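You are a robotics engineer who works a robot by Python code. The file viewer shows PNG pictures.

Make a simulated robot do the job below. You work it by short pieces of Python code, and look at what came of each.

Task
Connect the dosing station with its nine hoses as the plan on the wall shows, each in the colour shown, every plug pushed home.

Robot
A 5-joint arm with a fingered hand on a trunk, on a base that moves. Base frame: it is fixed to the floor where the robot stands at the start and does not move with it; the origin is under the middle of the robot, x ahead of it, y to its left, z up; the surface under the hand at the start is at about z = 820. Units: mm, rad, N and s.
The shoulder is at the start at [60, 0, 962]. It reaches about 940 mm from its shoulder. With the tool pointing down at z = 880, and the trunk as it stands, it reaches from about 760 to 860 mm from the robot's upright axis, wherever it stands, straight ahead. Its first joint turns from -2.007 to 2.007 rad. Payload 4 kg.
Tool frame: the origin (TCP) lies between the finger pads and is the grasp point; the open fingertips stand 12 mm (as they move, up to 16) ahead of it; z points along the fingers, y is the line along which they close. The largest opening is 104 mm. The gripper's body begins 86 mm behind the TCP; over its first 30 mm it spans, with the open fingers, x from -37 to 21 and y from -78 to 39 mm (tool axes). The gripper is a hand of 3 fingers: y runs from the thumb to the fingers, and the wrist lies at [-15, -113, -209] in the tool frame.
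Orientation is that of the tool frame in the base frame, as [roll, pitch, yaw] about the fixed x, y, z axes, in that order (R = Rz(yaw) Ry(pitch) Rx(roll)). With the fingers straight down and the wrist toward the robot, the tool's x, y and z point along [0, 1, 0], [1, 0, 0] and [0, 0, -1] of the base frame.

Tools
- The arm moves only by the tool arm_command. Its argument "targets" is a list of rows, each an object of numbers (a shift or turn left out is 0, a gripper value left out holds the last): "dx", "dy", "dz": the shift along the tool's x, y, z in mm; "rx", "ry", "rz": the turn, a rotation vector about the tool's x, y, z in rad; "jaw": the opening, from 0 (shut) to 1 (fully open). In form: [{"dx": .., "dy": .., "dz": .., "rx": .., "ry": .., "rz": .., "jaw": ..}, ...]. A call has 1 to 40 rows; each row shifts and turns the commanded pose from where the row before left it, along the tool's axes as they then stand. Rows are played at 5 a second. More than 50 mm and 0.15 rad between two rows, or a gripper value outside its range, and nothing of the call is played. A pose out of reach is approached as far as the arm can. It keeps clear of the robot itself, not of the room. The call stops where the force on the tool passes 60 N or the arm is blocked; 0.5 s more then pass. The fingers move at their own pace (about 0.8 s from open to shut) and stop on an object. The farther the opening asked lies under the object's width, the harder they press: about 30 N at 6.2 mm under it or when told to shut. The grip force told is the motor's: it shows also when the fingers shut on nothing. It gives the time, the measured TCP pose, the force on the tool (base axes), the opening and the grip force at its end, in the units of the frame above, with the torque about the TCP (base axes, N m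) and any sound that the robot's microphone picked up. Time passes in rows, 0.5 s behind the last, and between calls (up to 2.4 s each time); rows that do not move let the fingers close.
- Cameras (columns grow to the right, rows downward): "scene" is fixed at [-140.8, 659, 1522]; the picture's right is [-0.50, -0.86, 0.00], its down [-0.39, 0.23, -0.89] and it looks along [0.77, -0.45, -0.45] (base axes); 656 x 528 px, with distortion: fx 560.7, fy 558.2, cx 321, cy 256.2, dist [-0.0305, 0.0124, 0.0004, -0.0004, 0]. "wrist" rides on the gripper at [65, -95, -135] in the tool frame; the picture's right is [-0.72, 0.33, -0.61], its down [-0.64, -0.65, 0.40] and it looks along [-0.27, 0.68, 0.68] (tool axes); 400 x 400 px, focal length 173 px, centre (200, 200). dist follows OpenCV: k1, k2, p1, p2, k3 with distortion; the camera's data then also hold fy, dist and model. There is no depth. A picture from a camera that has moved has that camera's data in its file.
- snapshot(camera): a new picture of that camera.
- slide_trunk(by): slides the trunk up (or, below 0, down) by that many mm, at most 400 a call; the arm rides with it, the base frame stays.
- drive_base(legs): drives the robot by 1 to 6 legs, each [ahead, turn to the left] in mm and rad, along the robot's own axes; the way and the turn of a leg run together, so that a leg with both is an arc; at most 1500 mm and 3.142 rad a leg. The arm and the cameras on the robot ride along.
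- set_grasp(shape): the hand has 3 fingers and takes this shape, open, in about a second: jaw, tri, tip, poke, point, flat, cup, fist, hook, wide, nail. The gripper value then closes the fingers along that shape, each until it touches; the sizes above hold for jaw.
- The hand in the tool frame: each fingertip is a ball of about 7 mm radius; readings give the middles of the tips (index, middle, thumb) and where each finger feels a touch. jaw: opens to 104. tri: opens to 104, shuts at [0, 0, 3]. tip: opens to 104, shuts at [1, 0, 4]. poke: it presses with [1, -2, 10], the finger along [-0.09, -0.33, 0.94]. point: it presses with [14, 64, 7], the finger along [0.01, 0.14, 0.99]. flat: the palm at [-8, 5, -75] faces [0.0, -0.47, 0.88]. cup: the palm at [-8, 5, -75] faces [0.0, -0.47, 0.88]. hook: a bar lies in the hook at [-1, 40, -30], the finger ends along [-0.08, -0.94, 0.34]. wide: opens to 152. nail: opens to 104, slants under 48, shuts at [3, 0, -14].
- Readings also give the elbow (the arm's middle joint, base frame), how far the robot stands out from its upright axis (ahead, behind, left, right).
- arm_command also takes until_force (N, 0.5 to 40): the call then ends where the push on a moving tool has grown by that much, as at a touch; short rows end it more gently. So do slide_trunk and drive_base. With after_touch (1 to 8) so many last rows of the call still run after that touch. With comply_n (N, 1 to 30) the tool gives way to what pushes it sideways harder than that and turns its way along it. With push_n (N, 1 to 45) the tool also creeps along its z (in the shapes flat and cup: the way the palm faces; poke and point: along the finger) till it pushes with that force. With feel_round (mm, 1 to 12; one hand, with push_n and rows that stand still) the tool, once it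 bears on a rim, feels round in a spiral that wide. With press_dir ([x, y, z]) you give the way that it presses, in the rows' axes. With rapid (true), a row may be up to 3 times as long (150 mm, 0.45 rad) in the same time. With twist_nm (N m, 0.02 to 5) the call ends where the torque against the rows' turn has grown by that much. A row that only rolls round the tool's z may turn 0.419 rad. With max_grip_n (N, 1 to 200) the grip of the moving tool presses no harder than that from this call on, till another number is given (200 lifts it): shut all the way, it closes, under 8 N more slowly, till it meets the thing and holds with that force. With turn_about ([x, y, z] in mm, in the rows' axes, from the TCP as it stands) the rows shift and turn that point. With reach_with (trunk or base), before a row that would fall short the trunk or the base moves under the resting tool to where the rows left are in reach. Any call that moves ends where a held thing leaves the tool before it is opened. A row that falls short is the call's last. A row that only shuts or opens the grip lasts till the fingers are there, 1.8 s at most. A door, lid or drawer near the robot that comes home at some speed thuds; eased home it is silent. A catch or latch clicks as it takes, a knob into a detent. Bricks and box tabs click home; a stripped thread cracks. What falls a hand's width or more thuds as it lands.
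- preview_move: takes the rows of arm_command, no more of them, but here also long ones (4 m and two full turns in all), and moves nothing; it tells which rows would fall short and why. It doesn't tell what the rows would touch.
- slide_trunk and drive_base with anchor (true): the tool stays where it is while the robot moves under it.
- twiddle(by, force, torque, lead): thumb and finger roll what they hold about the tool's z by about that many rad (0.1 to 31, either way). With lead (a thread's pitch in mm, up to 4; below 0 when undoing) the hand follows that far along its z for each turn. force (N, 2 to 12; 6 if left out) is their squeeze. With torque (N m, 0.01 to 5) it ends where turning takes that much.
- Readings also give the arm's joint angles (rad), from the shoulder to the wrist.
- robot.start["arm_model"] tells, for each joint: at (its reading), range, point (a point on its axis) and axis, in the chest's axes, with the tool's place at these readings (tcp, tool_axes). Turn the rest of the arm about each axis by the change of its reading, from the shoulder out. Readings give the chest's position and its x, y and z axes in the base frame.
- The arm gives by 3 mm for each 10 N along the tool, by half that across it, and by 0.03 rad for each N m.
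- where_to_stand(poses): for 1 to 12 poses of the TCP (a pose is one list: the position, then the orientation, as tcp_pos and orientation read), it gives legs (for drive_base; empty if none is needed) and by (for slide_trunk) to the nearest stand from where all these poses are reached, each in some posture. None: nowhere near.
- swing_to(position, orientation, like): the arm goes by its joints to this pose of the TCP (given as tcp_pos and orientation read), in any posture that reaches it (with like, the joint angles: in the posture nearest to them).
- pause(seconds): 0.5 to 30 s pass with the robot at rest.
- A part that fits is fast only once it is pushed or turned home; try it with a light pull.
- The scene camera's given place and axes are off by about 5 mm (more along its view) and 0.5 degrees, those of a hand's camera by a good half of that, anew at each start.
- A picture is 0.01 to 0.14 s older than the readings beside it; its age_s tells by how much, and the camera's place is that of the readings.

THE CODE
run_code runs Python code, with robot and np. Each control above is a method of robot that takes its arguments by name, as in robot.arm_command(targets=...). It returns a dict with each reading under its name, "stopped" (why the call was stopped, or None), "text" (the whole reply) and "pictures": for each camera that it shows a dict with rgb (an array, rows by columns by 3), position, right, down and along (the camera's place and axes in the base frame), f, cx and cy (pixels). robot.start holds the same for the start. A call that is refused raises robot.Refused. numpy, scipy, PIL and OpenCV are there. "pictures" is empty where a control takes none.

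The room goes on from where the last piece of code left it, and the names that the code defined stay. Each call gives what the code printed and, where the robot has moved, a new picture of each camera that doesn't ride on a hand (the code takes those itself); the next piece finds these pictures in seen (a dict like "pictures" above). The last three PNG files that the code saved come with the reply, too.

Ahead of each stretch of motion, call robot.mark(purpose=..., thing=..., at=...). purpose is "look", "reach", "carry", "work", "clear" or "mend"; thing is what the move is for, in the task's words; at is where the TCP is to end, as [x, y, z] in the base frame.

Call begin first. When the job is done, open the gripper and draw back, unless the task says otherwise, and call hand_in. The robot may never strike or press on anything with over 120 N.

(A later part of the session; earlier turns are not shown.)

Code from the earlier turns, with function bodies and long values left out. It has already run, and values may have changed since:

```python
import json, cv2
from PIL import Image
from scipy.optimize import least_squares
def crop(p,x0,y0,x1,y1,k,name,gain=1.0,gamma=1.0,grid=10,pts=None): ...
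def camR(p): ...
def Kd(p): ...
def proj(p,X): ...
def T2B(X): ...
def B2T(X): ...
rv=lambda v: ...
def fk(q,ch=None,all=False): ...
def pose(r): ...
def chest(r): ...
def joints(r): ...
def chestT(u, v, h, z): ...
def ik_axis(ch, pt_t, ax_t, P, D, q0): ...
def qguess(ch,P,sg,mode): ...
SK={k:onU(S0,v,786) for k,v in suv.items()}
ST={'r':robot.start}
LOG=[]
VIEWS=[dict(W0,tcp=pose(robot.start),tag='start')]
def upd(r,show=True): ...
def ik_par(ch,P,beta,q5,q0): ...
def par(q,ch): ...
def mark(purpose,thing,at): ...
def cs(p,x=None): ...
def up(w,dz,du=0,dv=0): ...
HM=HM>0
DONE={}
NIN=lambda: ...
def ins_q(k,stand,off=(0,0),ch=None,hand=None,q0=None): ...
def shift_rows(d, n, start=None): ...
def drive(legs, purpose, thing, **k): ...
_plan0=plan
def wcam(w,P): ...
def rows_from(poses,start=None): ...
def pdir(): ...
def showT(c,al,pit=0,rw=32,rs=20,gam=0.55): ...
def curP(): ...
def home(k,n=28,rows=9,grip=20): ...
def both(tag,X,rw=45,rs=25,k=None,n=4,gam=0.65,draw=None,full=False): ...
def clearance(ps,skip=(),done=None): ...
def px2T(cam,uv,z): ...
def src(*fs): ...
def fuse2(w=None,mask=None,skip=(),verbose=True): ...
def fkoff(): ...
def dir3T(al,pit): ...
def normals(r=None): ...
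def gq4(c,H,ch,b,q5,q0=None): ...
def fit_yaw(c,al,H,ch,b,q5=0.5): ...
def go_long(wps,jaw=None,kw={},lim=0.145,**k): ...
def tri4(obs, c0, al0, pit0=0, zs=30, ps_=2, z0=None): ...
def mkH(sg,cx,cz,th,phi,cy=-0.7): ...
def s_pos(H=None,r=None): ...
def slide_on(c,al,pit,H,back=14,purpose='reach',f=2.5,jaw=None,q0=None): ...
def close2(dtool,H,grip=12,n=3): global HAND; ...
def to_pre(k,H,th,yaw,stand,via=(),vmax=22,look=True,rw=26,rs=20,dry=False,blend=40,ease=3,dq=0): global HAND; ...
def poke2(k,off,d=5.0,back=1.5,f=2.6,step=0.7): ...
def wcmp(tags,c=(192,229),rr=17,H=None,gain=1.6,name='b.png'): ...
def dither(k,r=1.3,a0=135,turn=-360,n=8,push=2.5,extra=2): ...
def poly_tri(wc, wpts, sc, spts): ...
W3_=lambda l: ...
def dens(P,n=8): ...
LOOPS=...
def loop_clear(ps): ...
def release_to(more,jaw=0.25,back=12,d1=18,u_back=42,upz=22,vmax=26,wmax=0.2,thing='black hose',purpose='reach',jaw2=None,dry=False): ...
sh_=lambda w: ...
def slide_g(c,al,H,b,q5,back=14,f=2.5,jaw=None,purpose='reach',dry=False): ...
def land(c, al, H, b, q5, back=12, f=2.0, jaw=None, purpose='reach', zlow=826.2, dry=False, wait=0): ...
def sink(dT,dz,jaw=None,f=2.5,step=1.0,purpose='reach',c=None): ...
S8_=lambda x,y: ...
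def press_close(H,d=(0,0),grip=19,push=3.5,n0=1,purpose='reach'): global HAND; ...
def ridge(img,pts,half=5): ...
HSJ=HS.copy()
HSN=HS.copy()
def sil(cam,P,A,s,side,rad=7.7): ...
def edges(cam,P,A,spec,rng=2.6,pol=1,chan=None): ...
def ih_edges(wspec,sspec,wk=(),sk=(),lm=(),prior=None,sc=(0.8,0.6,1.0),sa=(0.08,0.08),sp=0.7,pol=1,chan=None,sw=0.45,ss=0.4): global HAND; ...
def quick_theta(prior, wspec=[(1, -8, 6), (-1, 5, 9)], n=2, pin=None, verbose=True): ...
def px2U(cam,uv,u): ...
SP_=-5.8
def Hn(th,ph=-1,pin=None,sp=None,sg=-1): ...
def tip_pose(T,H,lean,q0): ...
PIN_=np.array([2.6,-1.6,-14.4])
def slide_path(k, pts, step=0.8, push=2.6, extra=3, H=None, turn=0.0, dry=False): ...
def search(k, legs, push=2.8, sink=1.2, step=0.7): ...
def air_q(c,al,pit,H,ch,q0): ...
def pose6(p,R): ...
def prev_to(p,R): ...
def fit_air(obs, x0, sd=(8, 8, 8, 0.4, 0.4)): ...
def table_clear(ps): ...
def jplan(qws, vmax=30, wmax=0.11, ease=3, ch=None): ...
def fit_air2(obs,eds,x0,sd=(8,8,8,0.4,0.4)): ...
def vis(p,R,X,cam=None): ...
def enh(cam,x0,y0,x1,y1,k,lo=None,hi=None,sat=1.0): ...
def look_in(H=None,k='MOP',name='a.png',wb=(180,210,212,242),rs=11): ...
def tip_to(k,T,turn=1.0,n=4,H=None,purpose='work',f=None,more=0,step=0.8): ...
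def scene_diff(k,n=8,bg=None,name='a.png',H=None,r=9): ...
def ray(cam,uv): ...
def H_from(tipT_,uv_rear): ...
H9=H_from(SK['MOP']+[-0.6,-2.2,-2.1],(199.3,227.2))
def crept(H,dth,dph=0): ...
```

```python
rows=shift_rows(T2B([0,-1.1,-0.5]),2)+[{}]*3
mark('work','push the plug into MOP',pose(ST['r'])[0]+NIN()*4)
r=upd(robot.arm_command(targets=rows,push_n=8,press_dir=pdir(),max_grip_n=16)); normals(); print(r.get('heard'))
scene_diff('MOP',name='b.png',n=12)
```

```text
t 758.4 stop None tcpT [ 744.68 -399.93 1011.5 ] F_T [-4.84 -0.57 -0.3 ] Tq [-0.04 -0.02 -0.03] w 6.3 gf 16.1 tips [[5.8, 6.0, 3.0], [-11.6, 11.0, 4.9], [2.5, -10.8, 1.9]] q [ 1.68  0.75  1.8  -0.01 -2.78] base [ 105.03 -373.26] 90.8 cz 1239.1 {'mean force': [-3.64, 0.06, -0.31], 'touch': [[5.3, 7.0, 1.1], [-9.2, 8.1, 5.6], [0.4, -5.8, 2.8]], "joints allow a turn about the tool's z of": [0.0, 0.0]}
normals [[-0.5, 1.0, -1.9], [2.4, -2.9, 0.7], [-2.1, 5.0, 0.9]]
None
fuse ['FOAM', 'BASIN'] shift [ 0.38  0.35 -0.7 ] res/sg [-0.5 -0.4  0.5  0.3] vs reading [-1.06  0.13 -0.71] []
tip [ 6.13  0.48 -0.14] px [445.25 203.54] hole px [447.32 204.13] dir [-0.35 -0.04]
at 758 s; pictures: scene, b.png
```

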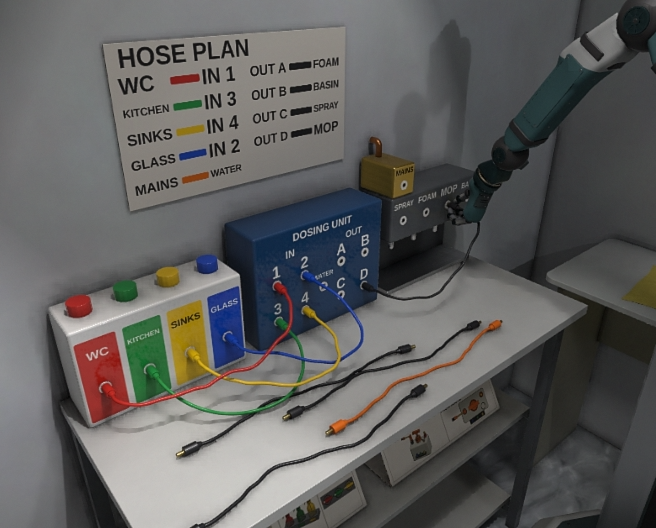

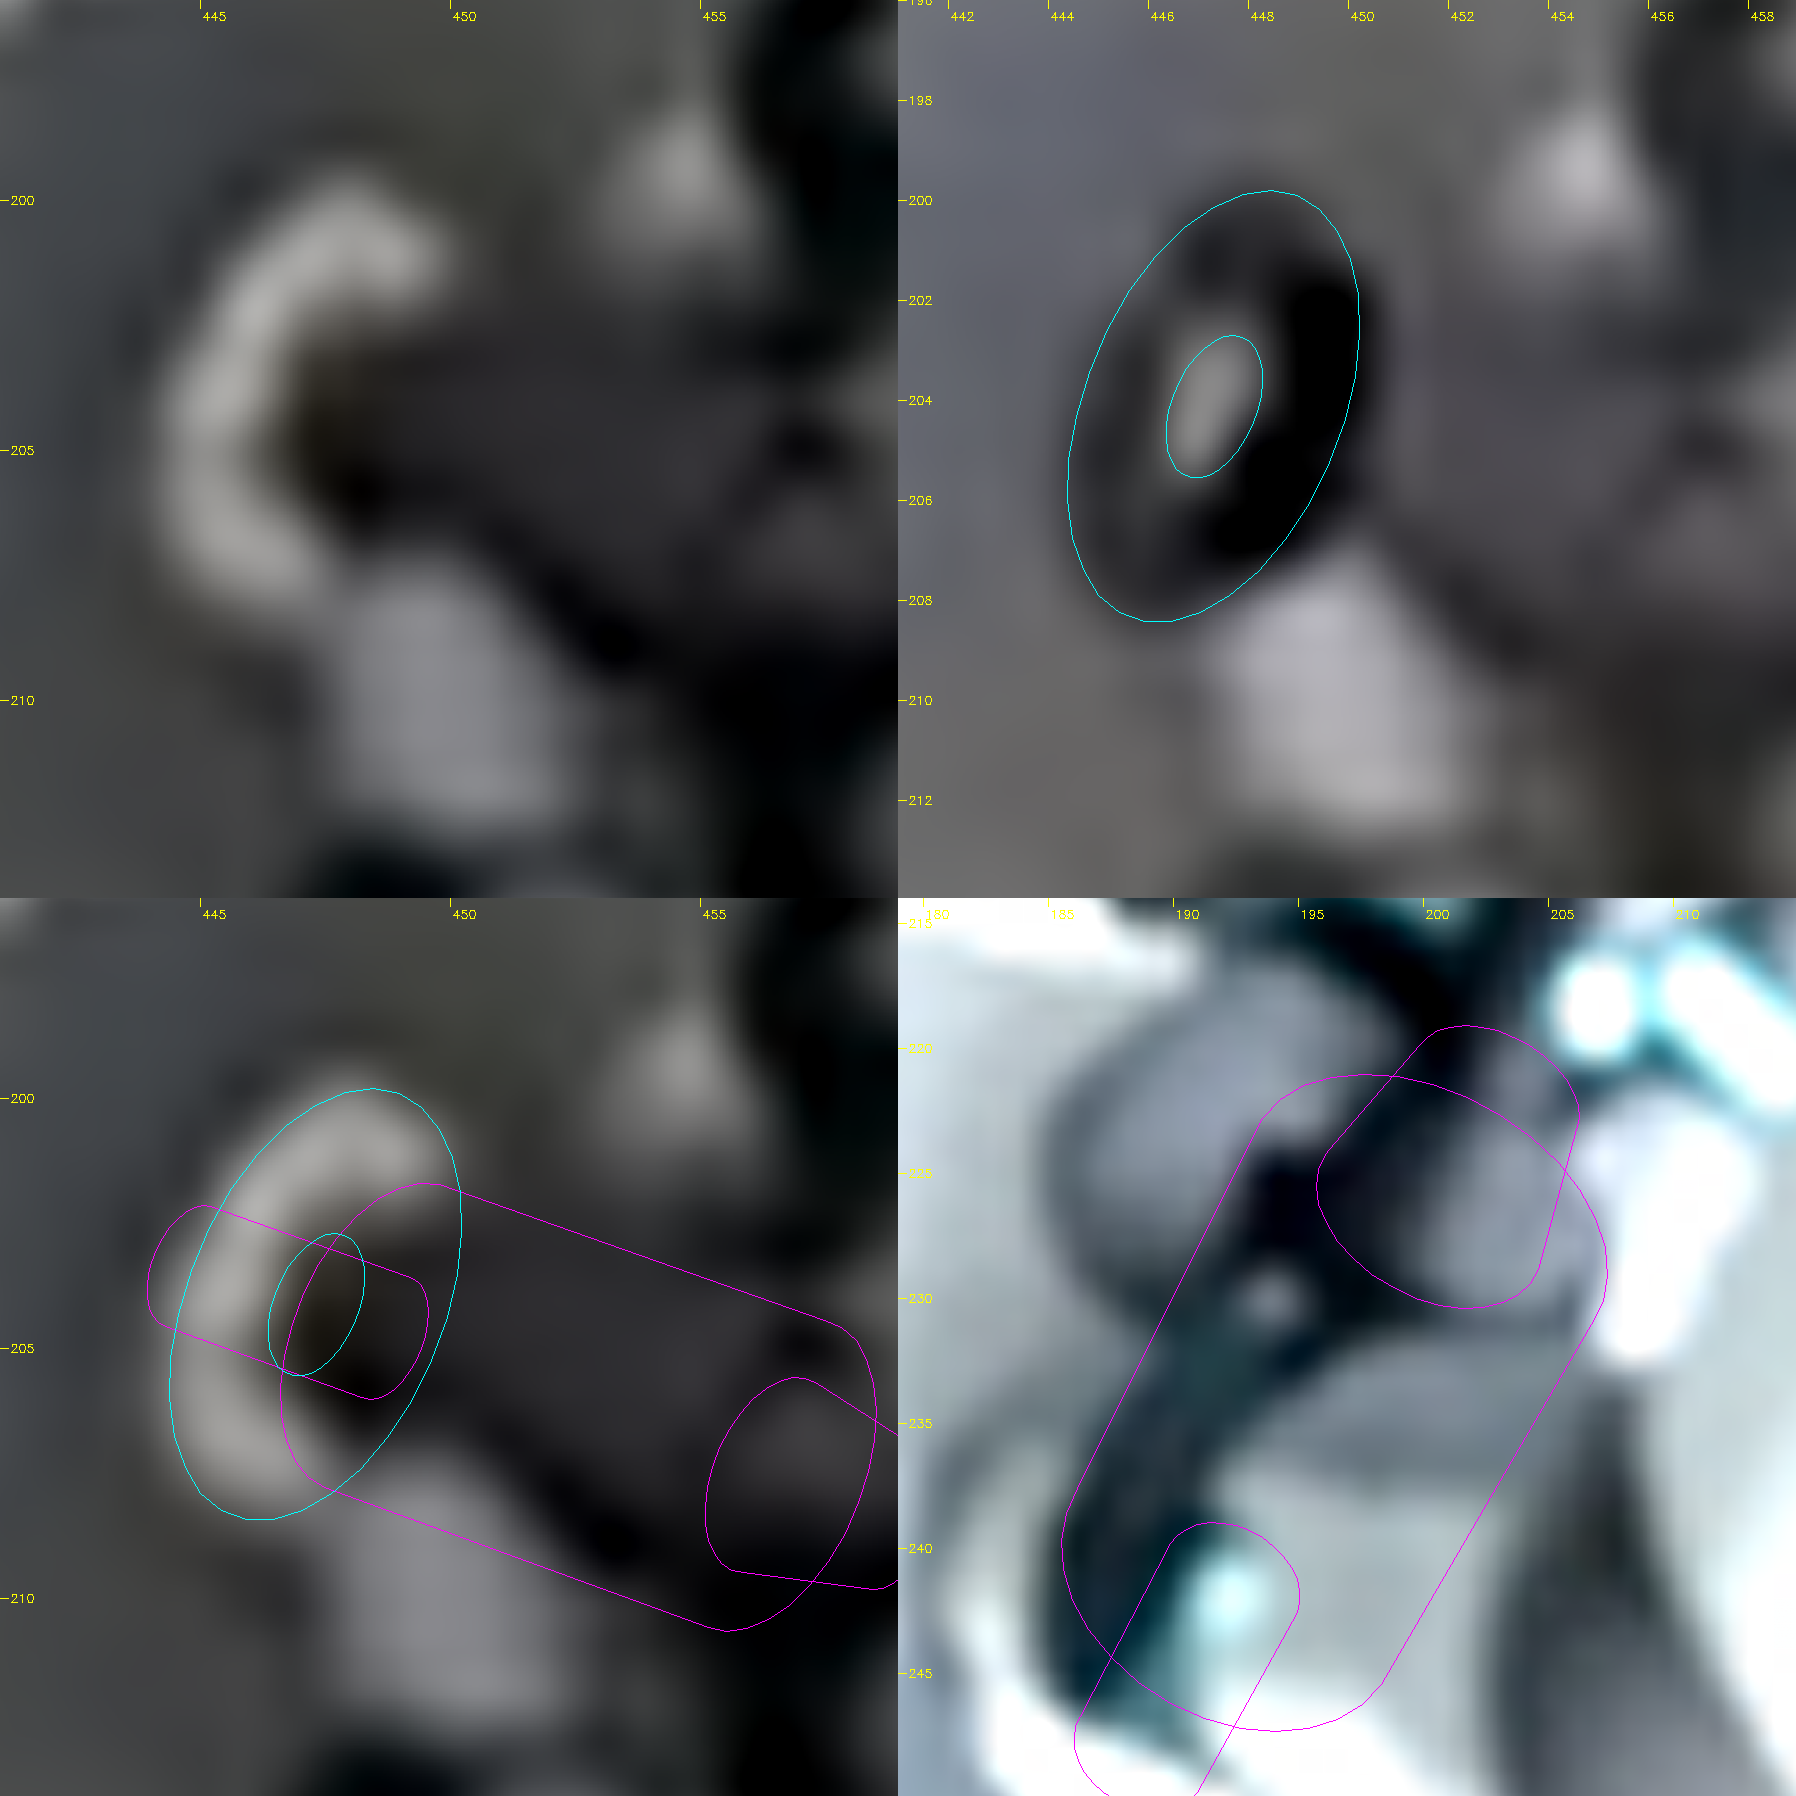

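```python
r=home('MOP',n=28,rows=5,grip=27); normals()
scene_diff('MOP',name='b.png',n=12)
```

```text
t 759.9 stop None tcpT [ 751.81 -399.62 1009.9 ] F_T [-26.25  -2.21   0.3 ] Tq [-0.02  0.11  0.17] w 6.0 gf 26.9 tips [[4.8, 5.2, 1.1], [-10.6, 11.4, 4.4], [5.0, -8.8, 1.9]] q [ 1.67  0.78  1.75  0.03 -2.78] base [ 105.03 -373.26] 90.8 cz 1240.6 {'mean force': [-16.38, -2.89, -0.43], 'touch': [[4.3, 5.5, 0.7], [-11.0, 7.7, 7.5], [1.6, -5.3, 2.3]], "joints allow a turn about the tool's z of": [0.0, 0.0], 'heard': 'snap'}
HEARD snap
normals [[-0.5, 0.3, -0.4], [-0.4, -3.7, 3.1], [-3.4, 3.5, 0.4]]
fuse ['BASIN'] shift [-0.36  0.39 -0.48] res/sg [ 0.2 -0.2] vs reading [-0.44  0.06 -0.12] []
tip [13.87  0.81 -1.46] px [442.69 203.2 ] hole px [447.32 204.13] dir [-0.16 -0.69]
at 760 s; pictures: scene, b.png
```

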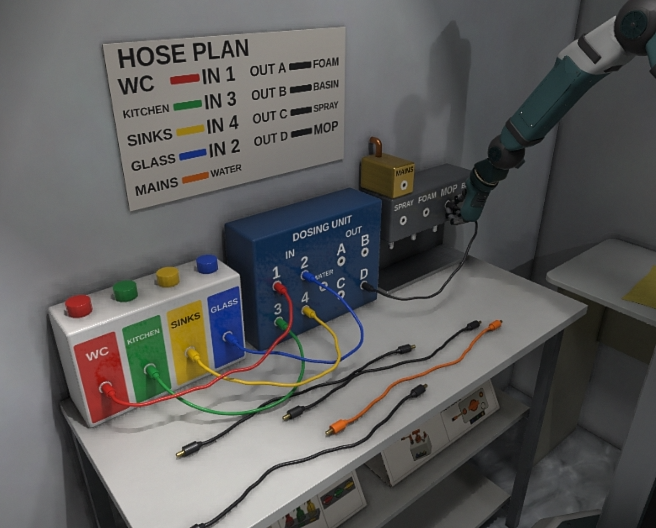

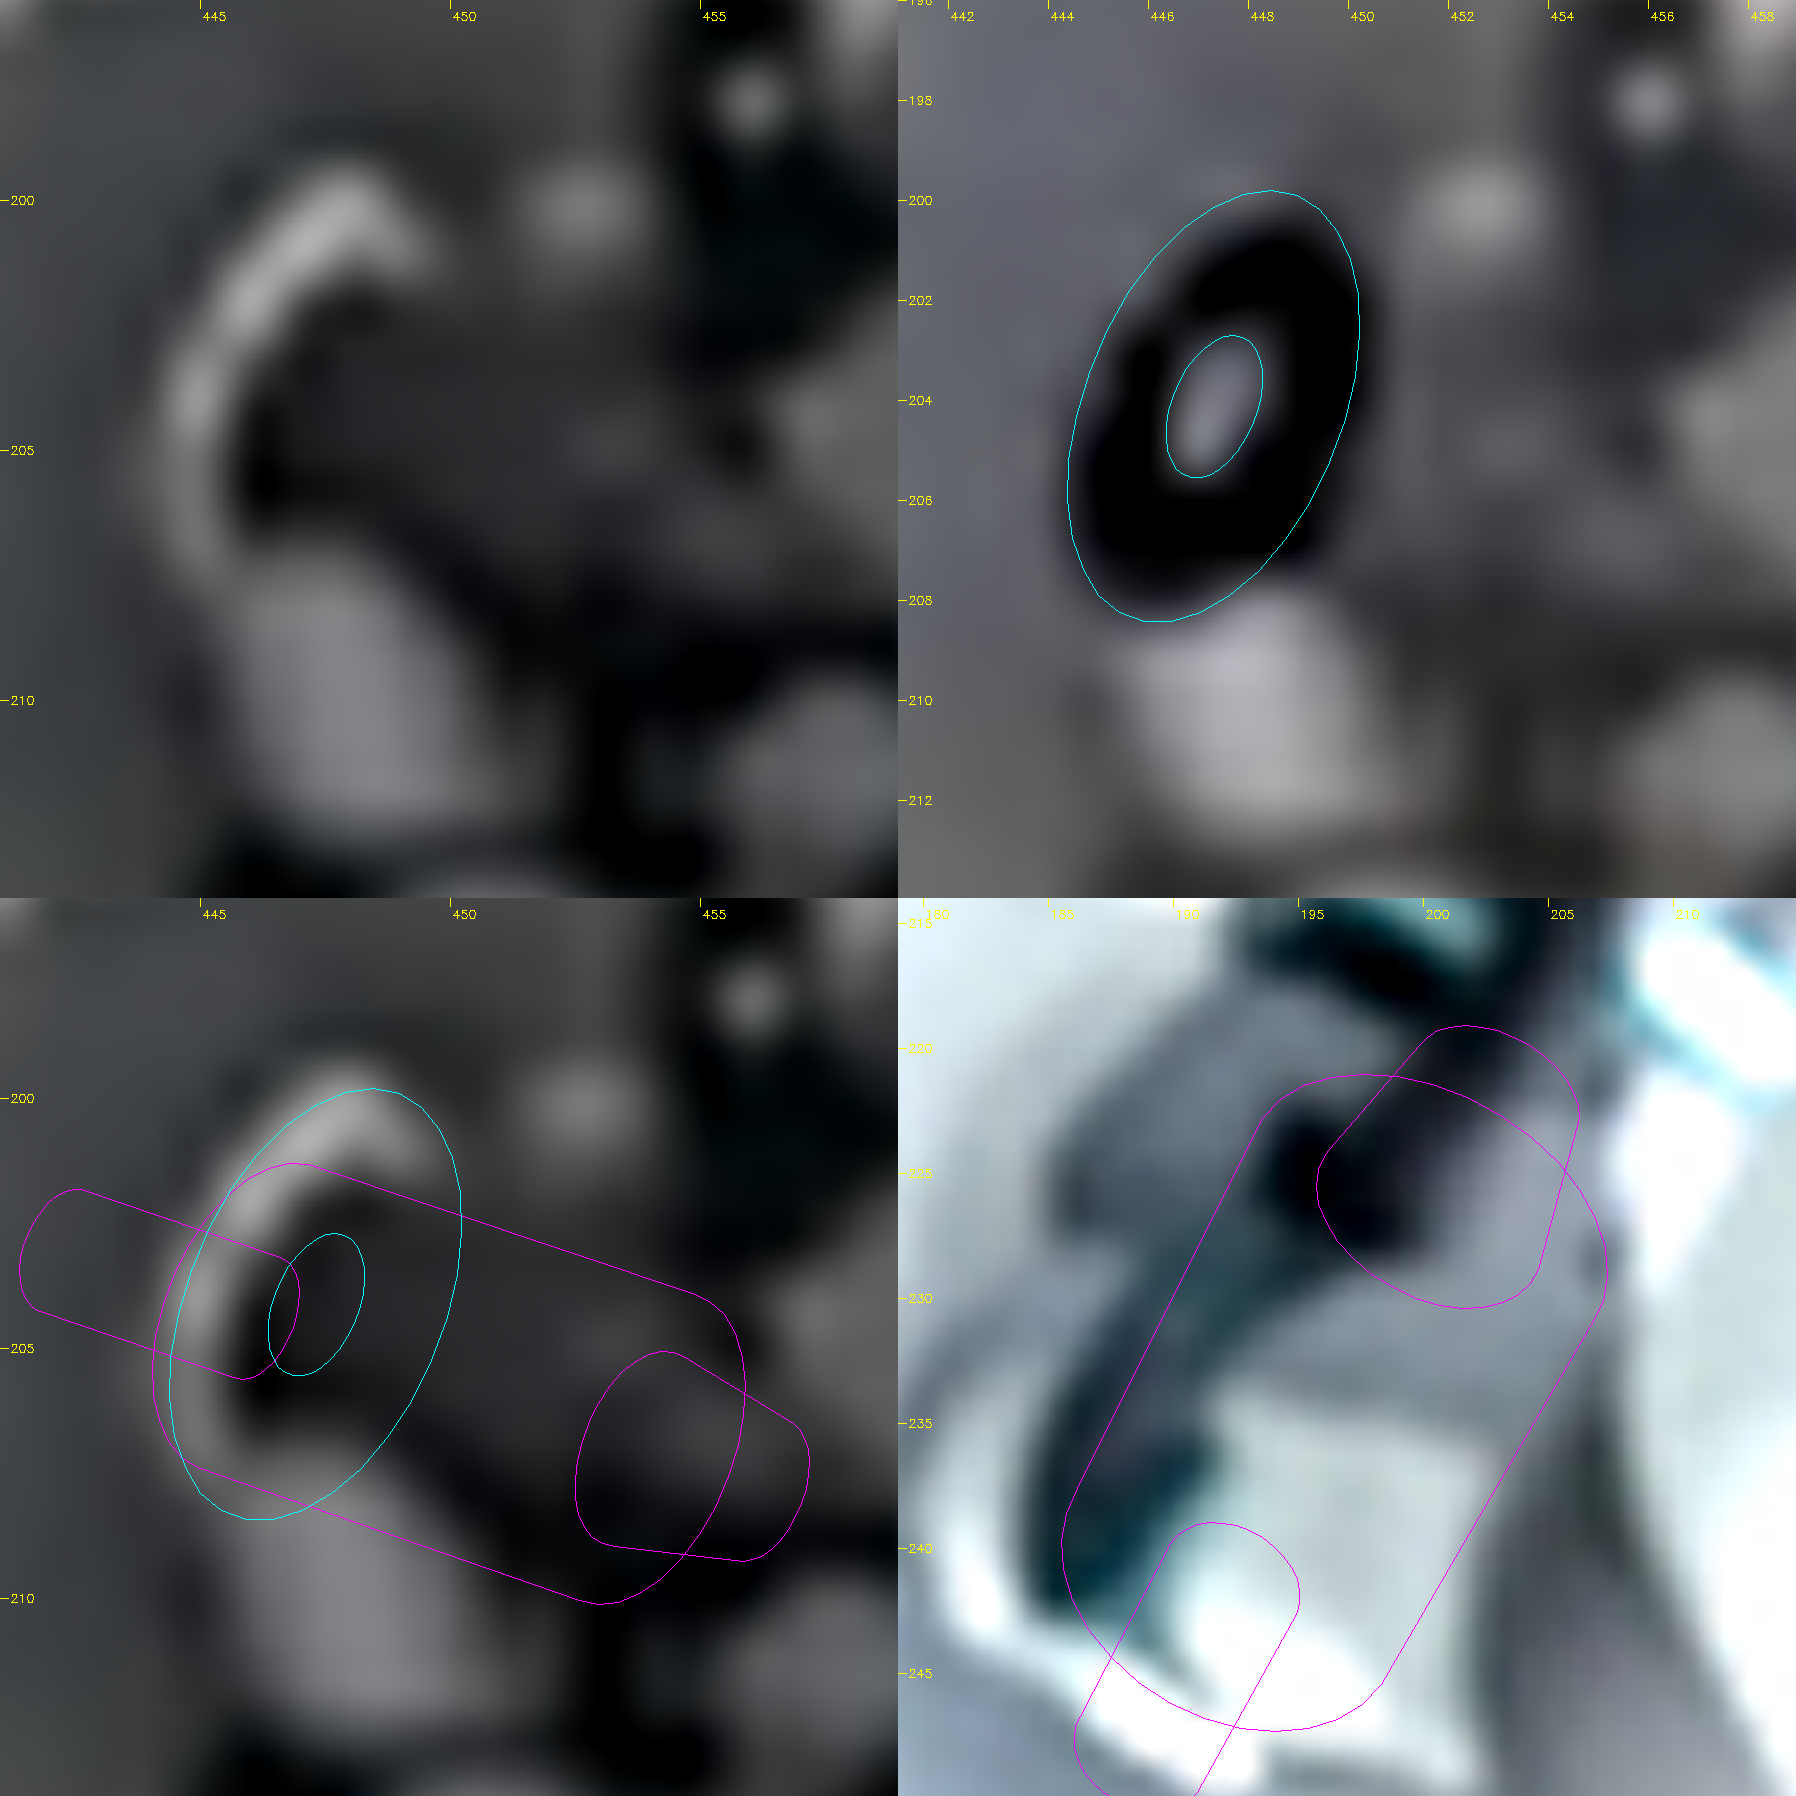

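```python
DONE['MOP']='black'
print(PIN_,SP_); print(HSN.round(0).astype(int).tolist())
HS=HSN
def need(k,sg,bv,done,sp=-6.5,cz=1100,ths=(8,12,16,20,25,30,35,40)):
    ch_=chestT(105,bv,90.8,cz); out=[]
    for th_ in ths:
        H_=Hn(th_,ph=0,sp=sp,sg=sg)
        try:
            c1=clearance([fk(ins_q(k,s,ch=ch_,hand=H_),ch_) for s in (10,-9)],done=done); q=ins_q(k,-14.5,ch=ch_,hand=H_); c2=clearance([fk(q,ch_)],done=done)
            m1=min(c1.items(),key=lambda x:x[1][0]); m2=min(c2.items(),key=lambda x:x[1][0]); out.append(f"{th_}: {m1[0]} {m1[1]} | {m2[0]} {m2[1][0]}")
        except AssertionError: out.append(f"{th_}: unreach")
    print(k,sg,'base',bv,'\n   '+'\n   '.join(out))
D0=list(DONE)
need('B',1,-100,D0); need('BASIN',-1,-373,D0); need('C',1,-100,D0+['B'],ths=(20,25,30,35,40)); need('C',-1,-100,D0+['B'],ths=(12,16,20,25,30)); need('WATER',1,-100,D0+['B','C'],ths=(12,16,20,25,30,35))
```

```text
[  2.6  -1.6 -14.4] -5.8
[[3, 12, -14, 7], [-10, 2, -34, 9], [5, 27, -26, 9], [-12, 24, -38, 10], [8, 42, -42, 10], [-13, 30, -55, 10], [12, 30, -72, 12], [-15, 30, -72, 13], [3, -14, -15, 8], [3, -38, -20, 10], [4, -36, -45, 12], [4, -25, -65, 19], [-8, -10, -100, 23], [-8, -30, -112, 24], [-8, 15, -88, 21], [-15, -113, -209, 42], [67, -101, -141, 15], [40, -92, -146, 8], [15, -86, -173, 3], [14, -80, -178, 3], [11, -74, -182, 3], [6, -69, -186, 3], [0, -66, -189, 3], [-7, -63, -191, 3], [-15, -62, -191, 3], [-23, -63, -191, 3], [-30, -66, -189, 3], [-36, -69, -186, 3], [-41, -74, -182, 3], [-44, -80, -178, 3], [-45, -86, -173, 3], [-44, -93, -169, 3], [-41, -98, -164, 3], [-36, -103, -161, 3], [-30, -107, -158, 3], [-23, -110, -156, 3], [-15, -110, -155, 3], [-7, -110, -156, 3], [0, -107, -158, 3], [6, -103, -161, 3], [11, -98, -164, 3], [14, -93, -169, 3], [15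, -65, -145, 3], [14, -59, -150, 3], [11, -53, -154, 3], [6, -48, -158, 3], [0, -45, -161, 3], [-7, -42, -163, 3], [-15, -41, -163, 3], [-23, -42, -163, 3], [-30, -45, -161, 3], [-36, -48, -158, 3], [-41, -53, -154, 3], [-44, -59, -150, 3], [-45, -65, -145, 3], [-44, -72, -141, 3], [-41, -77, -136, 3], [-36, -82, -133, 3], [-30, -86, -130, 3], [-23, -89, -128, 3], [-15, -89, -127, 3], [-7, -89, -128, 3], [0, -86, -130, 3], [6, -82, -133, 3], [11, -77, -136, 3], [14, -72, -141, 3], [9, -56, -132, 3], [8, -51, -136, 3], [6, -46, -140, 3], [2, -42, -143, 3], [-3, -39, -145, 3], [-9, -37, -146, 3], [-15, -37, -147, 3], [-21, -37, -146, 3], [-27, -39, -145, 3], [-32, -42, -143, 3], [-36, -46, -140, 3], [-38, -51, -136, 3], [-39, -56, -132, 3], [-38, -61, -129, 3], [-36, -65, -125, 3], [-32, -69, -122, 3], [-27, -72, -120, 3], [-21, -74, -119, 3], [-15, -75, -118, 3], [-9, -74, -119, 3], [-3, -72, -120, 3], [2, -69, -122, 3], [6, -65, -125, 3], [8, -61, -129, 3]]
B 1 base -100 
   8: dos (10.3, 11) | dos 4.8
   12: dos (13.8, 11) | dos 8.3
   16: dos (14.6, 9) | dos 9.1
   20: dos (14.9, 9) | dos 9.4
   25: dos (15.3, 8) | dos 9.8
   30: dos (15.3, 8) | dos 9.8
   35: dos (15.3, 8) | dos 9.8
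   40: dos (15.4, 8) | dos 9.9
BASIN -1 base -373 
   8: disp (1.0, 7) | disp -4.5
   12: disp (4.2, 3) | disp -1.3
   16: disp (6.0, 3) | disp 0.5
   20: plug MOP (7.7, 7) | disp 2.4
   25: plug MOP (7.0, 7) | disp 4.8
   30: plug MOP (7.6, 7) | plug MOP 4.6
   35: plug MOP (5.2, 7) | plug MOP 5.4
   40: plug MOP (3.4, 7) | plug MOP 3.4
C 1 base -100 
   20: dos (-9.4, 16) | dos -14.9
   25: dos (3.0, 16) | dos -2.5
   30: plug D (5.6, 4) | plug D 3.3
   35: plug D (6.8, 6) | plug D 5.5
   40: plug D (4.5, 6) | plug D 4.5
C -1 base -100 
   12: dos (0.5, 54) | dos -3.0
   16: dos (5.4, 3) | dos -0.1
   20: dos (7.3, 3) | dos 1.8
   25: dos (9.7, 3) | dos 4.2
   30: dos (12.1, 3) | dos 6.6
WATER 1 base -100 
   12: dos (-5.1, 16) | dos -5.1
   16: dos (-3.4, 16) | dos -3.4
   20: dos (-1.2, 16) | dos -2.3
   25: dos (7.1, 16) | dos 3.0
   30: plug 2 (13.2, 9) | dos 9.1
   35: plug C (13.1, 4) | dos 9.2
at 760 s; pictures: none, as the robot has not moved
```

```python
v=[v for v in VIEWS if v.get('tag')=='hover'][-1]; Wh_=wcam(v,v.get('P',v['tcp']))
o1_=crop(v,0,160,70,190,14,None,gamma=0.7,grid=5); o2_=crop(ST['S'],385,335,425,360,24.5,None,gamma=0.7,grid=5)
o3_=crop(ST['S'],160,330,520,528,2.72,None,gamma=0.8,grid=20)
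Image.fromarray(np.vstack([o1_[:,:978],o2_[:,:978],o3_[:,:978]])).save('a.png')
print(px2T(Wh_,[(20,173.5),(31,173),(43,173),(55,173)],828.4).round(1)); S_=cs(ST['S']); print(px2T(S_,[(397,350.5),(404,348.5),(414,346)],828.4).round(1))
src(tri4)
```

```text
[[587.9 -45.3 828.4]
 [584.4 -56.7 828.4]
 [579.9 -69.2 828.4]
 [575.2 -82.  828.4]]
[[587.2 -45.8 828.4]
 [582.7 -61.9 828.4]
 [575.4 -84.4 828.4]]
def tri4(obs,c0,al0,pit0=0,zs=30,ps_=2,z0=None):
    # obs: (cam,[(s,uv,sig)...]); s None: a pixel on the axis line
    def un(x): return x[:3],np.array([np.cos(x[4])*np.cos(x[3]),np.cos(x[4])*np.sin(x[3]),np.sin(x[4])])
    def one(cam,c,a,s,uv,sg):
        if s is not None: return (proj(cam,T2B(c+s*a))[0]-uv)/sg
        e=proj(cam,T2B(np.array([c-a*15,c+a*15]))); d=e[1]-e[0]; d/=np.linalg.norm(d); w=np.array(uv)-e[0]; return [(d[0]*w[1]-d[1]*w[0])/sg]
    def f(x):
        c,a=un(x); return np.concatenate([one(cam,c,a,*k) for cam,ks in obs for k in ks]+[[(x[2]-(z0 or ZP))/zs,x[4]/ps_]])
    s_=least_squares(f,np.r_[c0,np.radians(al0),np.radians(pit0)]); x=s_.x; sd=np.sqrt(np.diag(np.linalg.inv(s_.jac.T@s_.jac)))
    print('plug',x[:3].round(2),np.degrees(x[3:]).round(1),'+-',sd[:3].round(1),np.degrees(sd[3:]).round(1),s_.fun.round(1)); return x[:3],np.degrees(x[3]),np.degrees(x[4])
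at 760 s; pictures: a.png
```

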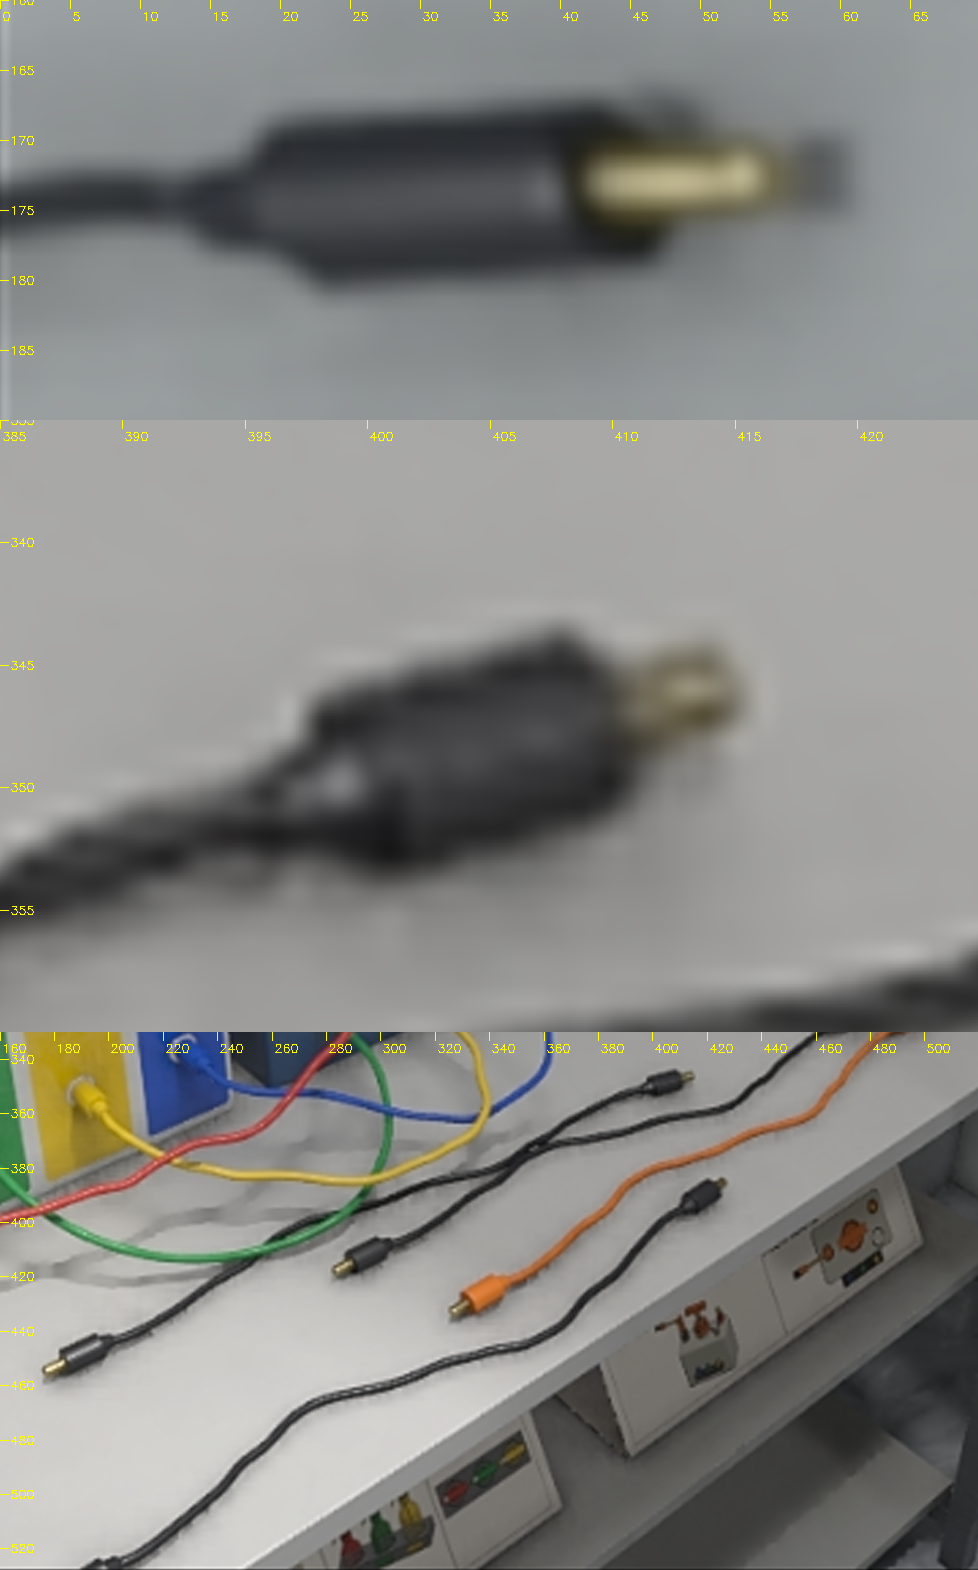

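```python
for i,r_ in enumerate(LOG):
    if r_.get('shape')=='nail' and r_['t']<694:
        p_,R_=pose(r_); T=r_.get('touch'); q=joints(r_); tips=B2T(p_+np.array(r_['fingertips'])@R_.T)
        print(i,r_['t'],B2T(p_).round(0).astype(int).tolist(),'b',round(q[1]+q[2]+q[3],2),'q5',round(q[4],2),'roll',round(np.degrees(np.arcsin(-R_[2,1]))),'xz',round(np.degrees(np.arcsin(R_[2,0]))),'w',r_['width'],r_['gripper_force'],'Fz',r_['force'][2],'tipz',tips[[0,2],2].round(1).tolist(),'T',None if not T else [T[0],T[2]])
```

```text
34 92.5 [650, 383, 888] b 2.42 q5 0.54 roll 0 xz 20 w 94.7 0.0 Fz -0.4 tipz [883.4, 882.2] T None
35 94.8 [657, 411, 858] b 2.43 q5 0.53 roll 0 xz 19 w 31.6 15.7 Fz 0.3 tipz [872.1, 872.7] T None
247 633.1 [618, -453, 899] b 2.5 q5 0.06 roll 0 xz 2 w 93.2 0.0 Fz 0.6 tipz [895.5, 896.7] T None
248 635.3 [665, -488, 844] b 2.5 q5 -0.13 roll 1 xz -5 w 30.4 0.1 Fz 0.3 tipz [858.3, 858.9] T None
249 638.0 [663, -490, 813] b 2.5 q5 -0.14 roll 0 xz -5 w 29.9 0.0 Fz 1.6 tipz [826.9, 828.3] T [[6.0, 18.7, -7.3], None]
250 640.1 [665, -488, 812] b 2.5 q5 -0.13 roll 0 xz -4 w 12.0 10.6 Fz 3.1 tipz [826.6, 826.3] T [[4.0, 10.1, -11.5], [1.9, -8.7, -14.7]]
251 642.8 [679, -473, 905] b 2.81 q5 -0.81 roll 23 xz -14 w 11.1 10.0 Fz 0.0 tipz [912.5, 922.9] T [[2.8, 8.5, -13.8], [3.2, -8.8, -14.2]]
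252 647.0 [721, -490, 994] b 3.05 q5 -1.85 roll 38 xz -5 w 10.7 10.5 Fz -0.1 tipz [997.4, 1013.9] T [[3.8, 7.0, -13.9], [1.6, -8.5, -14.8]]
253 661.7 [721, -490, 994] b 3.05 q5 -1.85 roll 38 xz -5 w 8.6 17.7 Fz 0.3 tipz [998.9, 1013.4] T [[10.8, 4.6, -15.4], [2.1, -9.4, -15.5]]
254 663.9 [721, -490, 994] b 3.06 q5 -1.85 roll 38 xz -5 w 9.5 18.1 Fz -0.3 tipz [997.8, 1014.4] T [[3.9, 6.6, -13.9], [4.2, -10.2, -14.2]]
255 664.7 [721, -490, 994] b 3.06 q5 -1.85 roll 38 xz -5 w 9.5 18.2 Fz -0.3 tipz [997.9, 1014.5] T [[3.6, 6.8, -14.0], [3.7, -10.7, -14.3]]
256 665.4 [721, -490, 994] b 3.06 q5 -1.85 roll 38 xz -5 w 9.4 11.1 Fz 0.8 tipz [998.1, 1013.6] T [[4.2, 7.4, -14.0], [4.1, -10.6, -13.8]]
257 670.6 [753, -462, 945] b 2.87 q5 -1.97 roll 41 xz -14 w 7.6 9.8 Fz -3.3 tipz [948.1, 963.3] T [[1.3, 4.9, -10.7], [2.8, -9.0, -12.3]]
258 675.6 [711, -398, 831] b 2.45 q5 -0.62 roll 3 xz -22 w 7.3 9.9 Fz 0.2 tipz [841.9, 845.3] T [[3.4, 5.7, -13.7], [2.3, -10.9, -14.4]]
259 679.9 [708, -394, 817] b 2.38 q5 -0.59 roll -2 xz -23 w 7.3 10.3 Fz 0.9 tipz [828.5, 829.7] T [[2.4, 6.0, -14.8], [3.0, -11.0, -13.9]]
260 681.0 [708, -394, 817] b 2.37 q5 -0.59 roll -2 xz -23 w 14.2 0.1 Fz 1.5 tipz [828.7, 829.6] T [[1.9, 9.2, -11.3], [5.9, -11.0, -14.4]]
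261 686.1 [712, -401, 817] b 2.34 q5 -0.8 roll 1 xz -31 w 19.9 1.7 Fz 3.1 tipz [828.1, 829.9] T [[5.1, 12.2, -7.9], [5.1, -11.0, -16.3]]
262 687.5 [712, -399, 818] b 2.34 q5 -0.8 roll 1 xz -31 w 12.3 9.9 Fz 4.3 tipz [827.6, 829.5] T [[2.5, 7.8, -9.1], [2.6, -7.5, -16.2]]
263 691.6 [713, -124, 869] b 2.87 q5 -1.39 roll 33 xz -15 w 11.0 4.8 Fz -0.5 tipz [872.3, 887.5] T [[1.1, 7.5, -14.4], [2.3, -7.5, -15.3]]
264 693.7 [709, -125, 877] b 2.93 q5 -2.11 roll 42 xz -10 w 10.9 4.3 Fz 0.3 tipz [878.0, 896.7] T [[0.8, 7.4, -12.8], [1.5, -7.9, -15.1]]
at 760 s; pictures: none, as the robot has not moved
```

```python
def pick_q(c,al,sg,sp,ch,roll=0.0,q0=None):
    # nail pinch across a plug lying at c (table frame) with heading al; returns joints and the plug's pose in the hand
    d=dir3T(al,0); P=T2B(c)+d*sp; y=np.cross([0,0,-1.0],d*sg); y=y*np.cos(np.radians(roll))+np.array([0,0,-1.0])*np.sin(np.radians(roll))
    q0=qguess(ch,P,sg,'pick') if q0 is None else q0; q,e=ik_axis(ch,PIN_,np.array([0,1.0,0]),P,y,q0); assert e<0.05,(q,e)
    p,R=fk(q,ch); a=R.T@d; return q,dict(c=PIN_-sp*a,a=a,sp=sp)
bA_=(99,62,90.8,1240); chA_=chestT(*bA_); HS=HSN
q,H_=pick_q([582.5,-61.5,828.4],-87,-1,-5,chA_); p_,R_=fk(q,chA_); print(q.round(2),'theta0',np.degrees(np.arcsin(H_['a'][2])).round(1),B2T(p_))
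g=par(q,chA_); gh_=up(g+np.r_[-R_[:,2]*75,0,0],0,-14); qh_=ik_par(chA_,gh_[:3],gh_[3],gh_[4],q)[0]; print(qh_.round(2),B2T(gh_[:3]),loop_clear([fk(qh_,chA_),fk(q,chA_)]))
HS=HSJ; ch=chest(ST['r']); ghn_=par(qh_,ch); print(B2T(ghn_[:3]))
g0=par(joints(ST['r']),ch); w1=up(g0,0,-28,18); w2=up(g0,8,-85,38); w2[4]+=0.25; w3=np.r_[T2B([600,-400,985]),2.5,-1.7]
qs,ps=_plan0([w1,w2,w3,ghn_],vmax=28,wmax=0.17,blend=25,ease=2); print(len(qs),np.array(qs)[:,0].max().round(2),clearance(ps[2:],skip=('MOP',))); print([B2T(p).round(0).astype(int).tolist() for p,R in ps])
print(px2T(cs(ST['S']),[(432,304)],845),px2T(cs(ST['S']),[(432,304)],860))
```

```text
[ 1.94  1.08  1.95 -0.6  -0.52] theta0 19.0 [584.21 -63.57 815.64]
[ 1.91  0.86  2.13 -0.56 -0.52] [568.93 -39.13 886.53] {}
[ 573.43 -476.73  888.51]
17 1.91 {}
[[745, -396, 1011], [726, -385, 1012], [701, -374, 1014], [675, -367, 1016], [655, -370, 1012], [641, -377, 1006], [628, -384, 999], [614, -392, 992], [604, -401, 983], [597, -411, 972], [593, -421, 958], [589, -432, 945], [585, -443, 931], [581, -454, 917], [578, -465, 904], [575, -473, 893], [573, -477, 889]]
[[ 644.97 -220.05  845.  ]] [[ 629.67 -200.26  860.  ]]
at 760 s; pictures: none, as the robot has not moved
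```

```python
w3=np.r_[T2B([585,-385,995]),2.5,-1.75]
rows=shift_rows(-NIN()*9,2); rows[1]['jaw']=0.25
qs,ps=_plan0([w1,w2,w3,ghn_],vmax=28,wmax=0.17,blend=25,ease=2); rr=rows_from(ps); rows=rows+[{}]+rr; print(len(rows),max(np.linalg.norm([r_['rx'],r_['ry'],r_['rz']]) for r_ in rr))
assert 'every row' in robot.preview_move(targets=rows)['text']
CUR=dict(name='black hose for BASIN, first plug',k='BASIN',sg=-1,black=True)
mark('clear','the plug in MOP',ps[-1][0]); r=upd(robot.arm_command(targets=rows,max_grip_n=10,rapid=True)); print(B2T(pose(r)[0]-ps[-1][0]))
both('after MOP',T2B(SK['MOP']),n=6,full=True)
```

```text
20 0.1977722573971519
t 764.4 stop None tcpT [ 580.01 -476.64  887.9 ] F_T [-0.34 -0.25  0.2 ] Tq [ 0.    0.01 -0.01] w 26.7 gf 0.0 tips [[5.5, 20.1, 4.3], [-12.4, 19.9, 4.3], [-0.4, -20.8, 3.0]] q [ 1.9   0.86  2.13 -0.58 -0.52] base [ 105.03 -373.26] 90.8 cz 1239.4 {"joints allow a turn about the tool's z of": [0.0, 0.0]}
[ 6.58  0.09 -0.61]
at 764 s; pictures: scene, b.png, a.png
```

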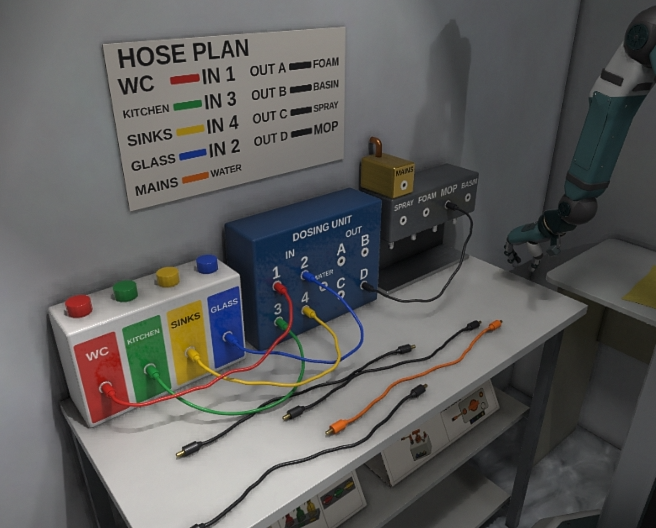

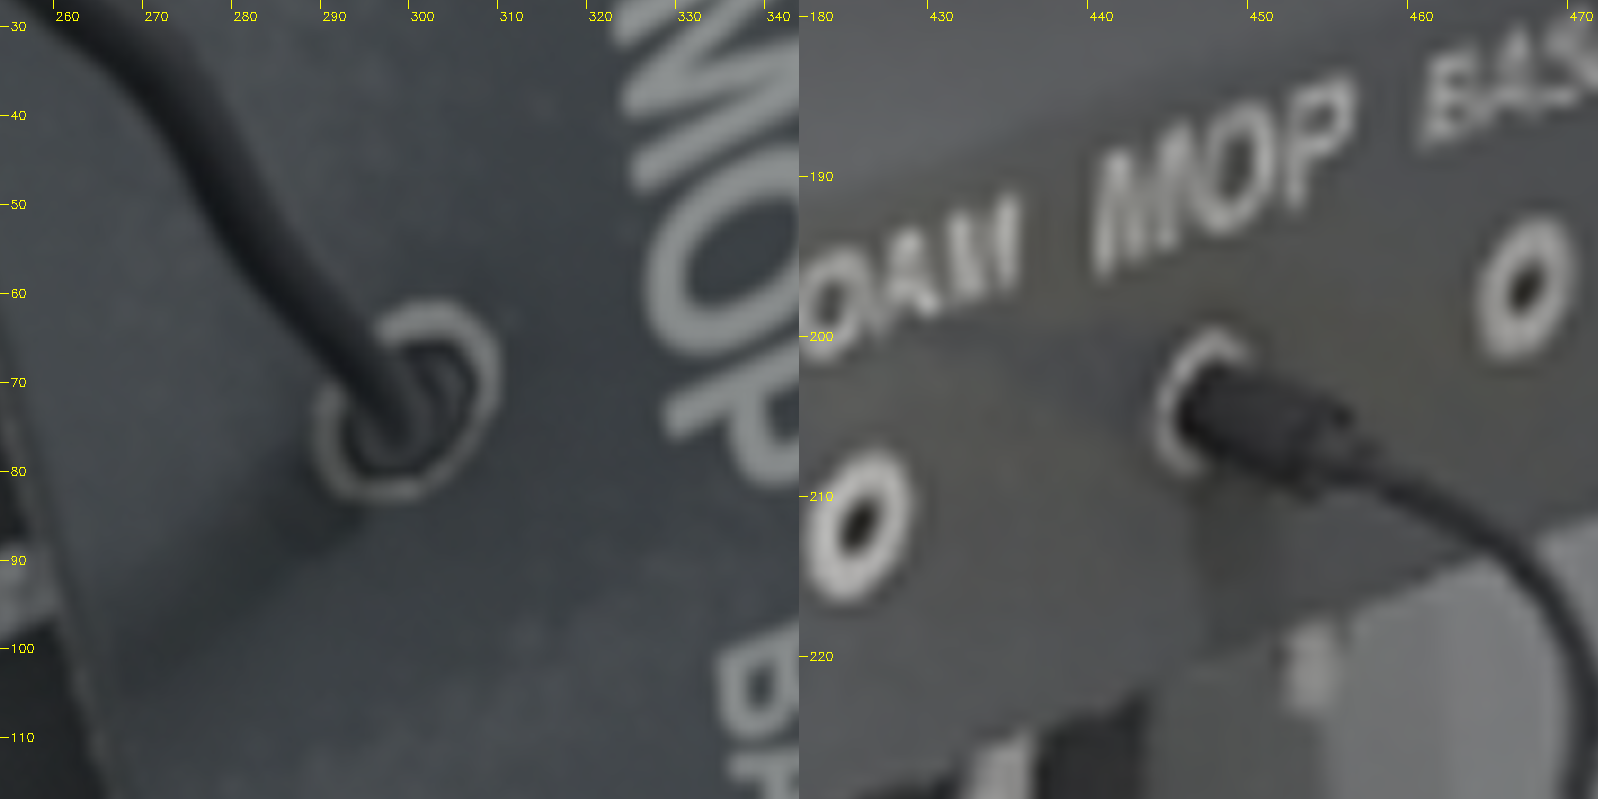

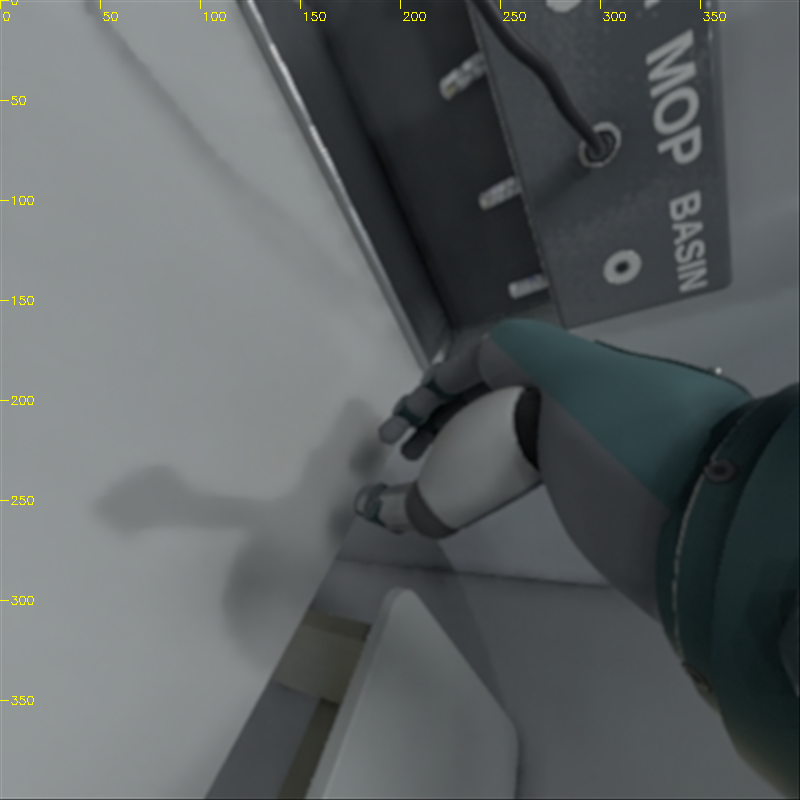

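```python
W_=wcam(ST['W'],curP()); print(px2T(W_,[(45,5),(75,48),(110,88),(150,122),(178,150)],820).round(0))
print('hand cam shadow',px2T(W_,[(70,250)],820).round(0),'cam at',B2T(W_['position']).round(0))
sp_=[(377,289),(392,299),(410,304),(432,303),(444,292),(455,275),(464,255),(469,238),(472,224),(468,214),(458,208)]
S_=cs(ST['S'])
def loop_fit(spx,A,B,L=431,uc=650):
    # 3D polyline along the scene rays, smooth, of the given length, from plug rear A to plug rear B
    sp=np.array(spx,float); t=np.r_[0,np.cumsum(np.linalg.norm(np.diff(sp,axis=0),axis=1))]; from scipy.interpolate import CubicSpline
    pp=CubicSpline(t,sp)(np.linspace(0,t[-1],26))[1:-1]; R_=[ray(S_,x) for x in pp]; o=B2T(R_[0][0]); Dv=np.array([B2T(x[1]) for x in R_])
    def pts(x): return np.vstack([A+[10,0,0],A,o+Dv*x[:,None],B,B+[10,0,0]])
    def f(x):
        X=pts(x); d=np.diff(X,axis=0); l=np.linalg.norm(d,axis=1); T=d/l[:,None]; k=np.diff(T,axis=0)/np.sqrt((l[1:]+l[:-1])/2)[:,None]
        return np.r_[k.ravel()*30,(l[1:-1].sum()-L)/3,np.maximum(0,823-X[:,2])]
    x=least_squares(f,(uc-o[0])/Dv[:,0]).x; return pts(x)[1:-1]
LOOPS['D-MOP']=loop_fit(sp_,SK['D']-[30,0,0],SK['MOP']-[30,0,0]); print(LOOPS['D-MOP'].round(0).astype(int).tolist())
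p_,R_=pose(ST['r']); print(loop_clear([(p_+T2B([-d*0.014+8,d,0]),R_) for d in np.arange(0,440,15)]))
```

```text
[[ 643. -234.  820.]
 [ 646. -269.  820.]
 [ 659. -310.  820.]
 [ 693. -360.  820.]
 [ 722. -416.  820.]]
hand cam shadow [[ 511. -423.  820.]] cam at [ 468. -378.  996.]
[[737, -118, 880], [713, -126, 877], [701, -132, 871], [689, -140, 866], [678, -150, 862], [667, -161, 859], [657, -173, 856], [647, -186, 854], [639, -200, 855], [634, -214, 859], [632, -229, 866], [632, -243, 875], [633, -257, 885], [634, -270, 895], [636, -283, 905], [638, -296, 915], [642, -309, 926], [646, -321, 937], [651, -333, 949], [656, -345, 960], [661, -358, 972], [668, -371, 983], [678, -383, 994], [693, -391, 1004], [712, -396, 1010], [735, -397, 1010]]
{'D-MOP': (4.9, 5, 12)}
at 764 s; pictures: none, as the robot has not moved
```

```python
r=drive([[435,0]],'reach',CUR['name'])
mark('reach',CUR['name'],pose(r)[0]); r=upd(robot.set_grasp(shape='nail')); HS=HSN
both('hover b1R',T2B([582.5,-61.5,828.4]),n=10,full=True); fuse2(mask=HM); showT(np.array([582.5,-61.5,828.4]),-109,rw=24,rs=16)
```

```text
t 767.0 stop None tcpT [572.55 -42.39 886.9 ] F_T [-0.44 -0.24  0.  ] Tq [ 0.02 -0.03  0.  ] w 26.6 gf 0.1 tips [[5.5, 20.1, 4.3], [-12.4, 19.9, 4.3], [-0.4, -20.8, 3.0]] q [ 1.91  0.86  2.13 -0.58 -0.52] base [96.32 57.44] 91.1 cz 1239.8 {}
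planned [  97.71   59.9    90.85 1239.4 ] got [  97.45   54.94   91.24 1239.8 ]
t 768.0 stop None tcpT [572.46 -42.38 886.9 ] F_T [ 0.16 -0.94 -0.4 ] Tq [0.   0.01 0.04] w 97.8 gf 0.0 tips [[1.7, 58.6, 2.0], [-8.7, -2.9, -44.7], [0.2, -58.2, 2.3]] q [ 1.91  0.86  2.13 -0.58 -0.52] base [96.29 57.24] 91.1 cz 1239.8 {}
fuse ['WATER', 'A', 'C', '3', '4', '2'] shift [0.74 0.1  0.45] res/sg [ 0.3 -0.2 -0.2 -0.6  0.3 -0.4 -0.5  0.6  0.9 -0.1 -0.3  0.5] vs reading [ 0.29 -0.98  1.28] [('3', [0.1, -0.3], 6.2), ('4', [0.1, -1.4], 8.9), ('2', [0.0, -0.3], 13.2)]
at 770 s; pictures: scene, a.png, b.png
```

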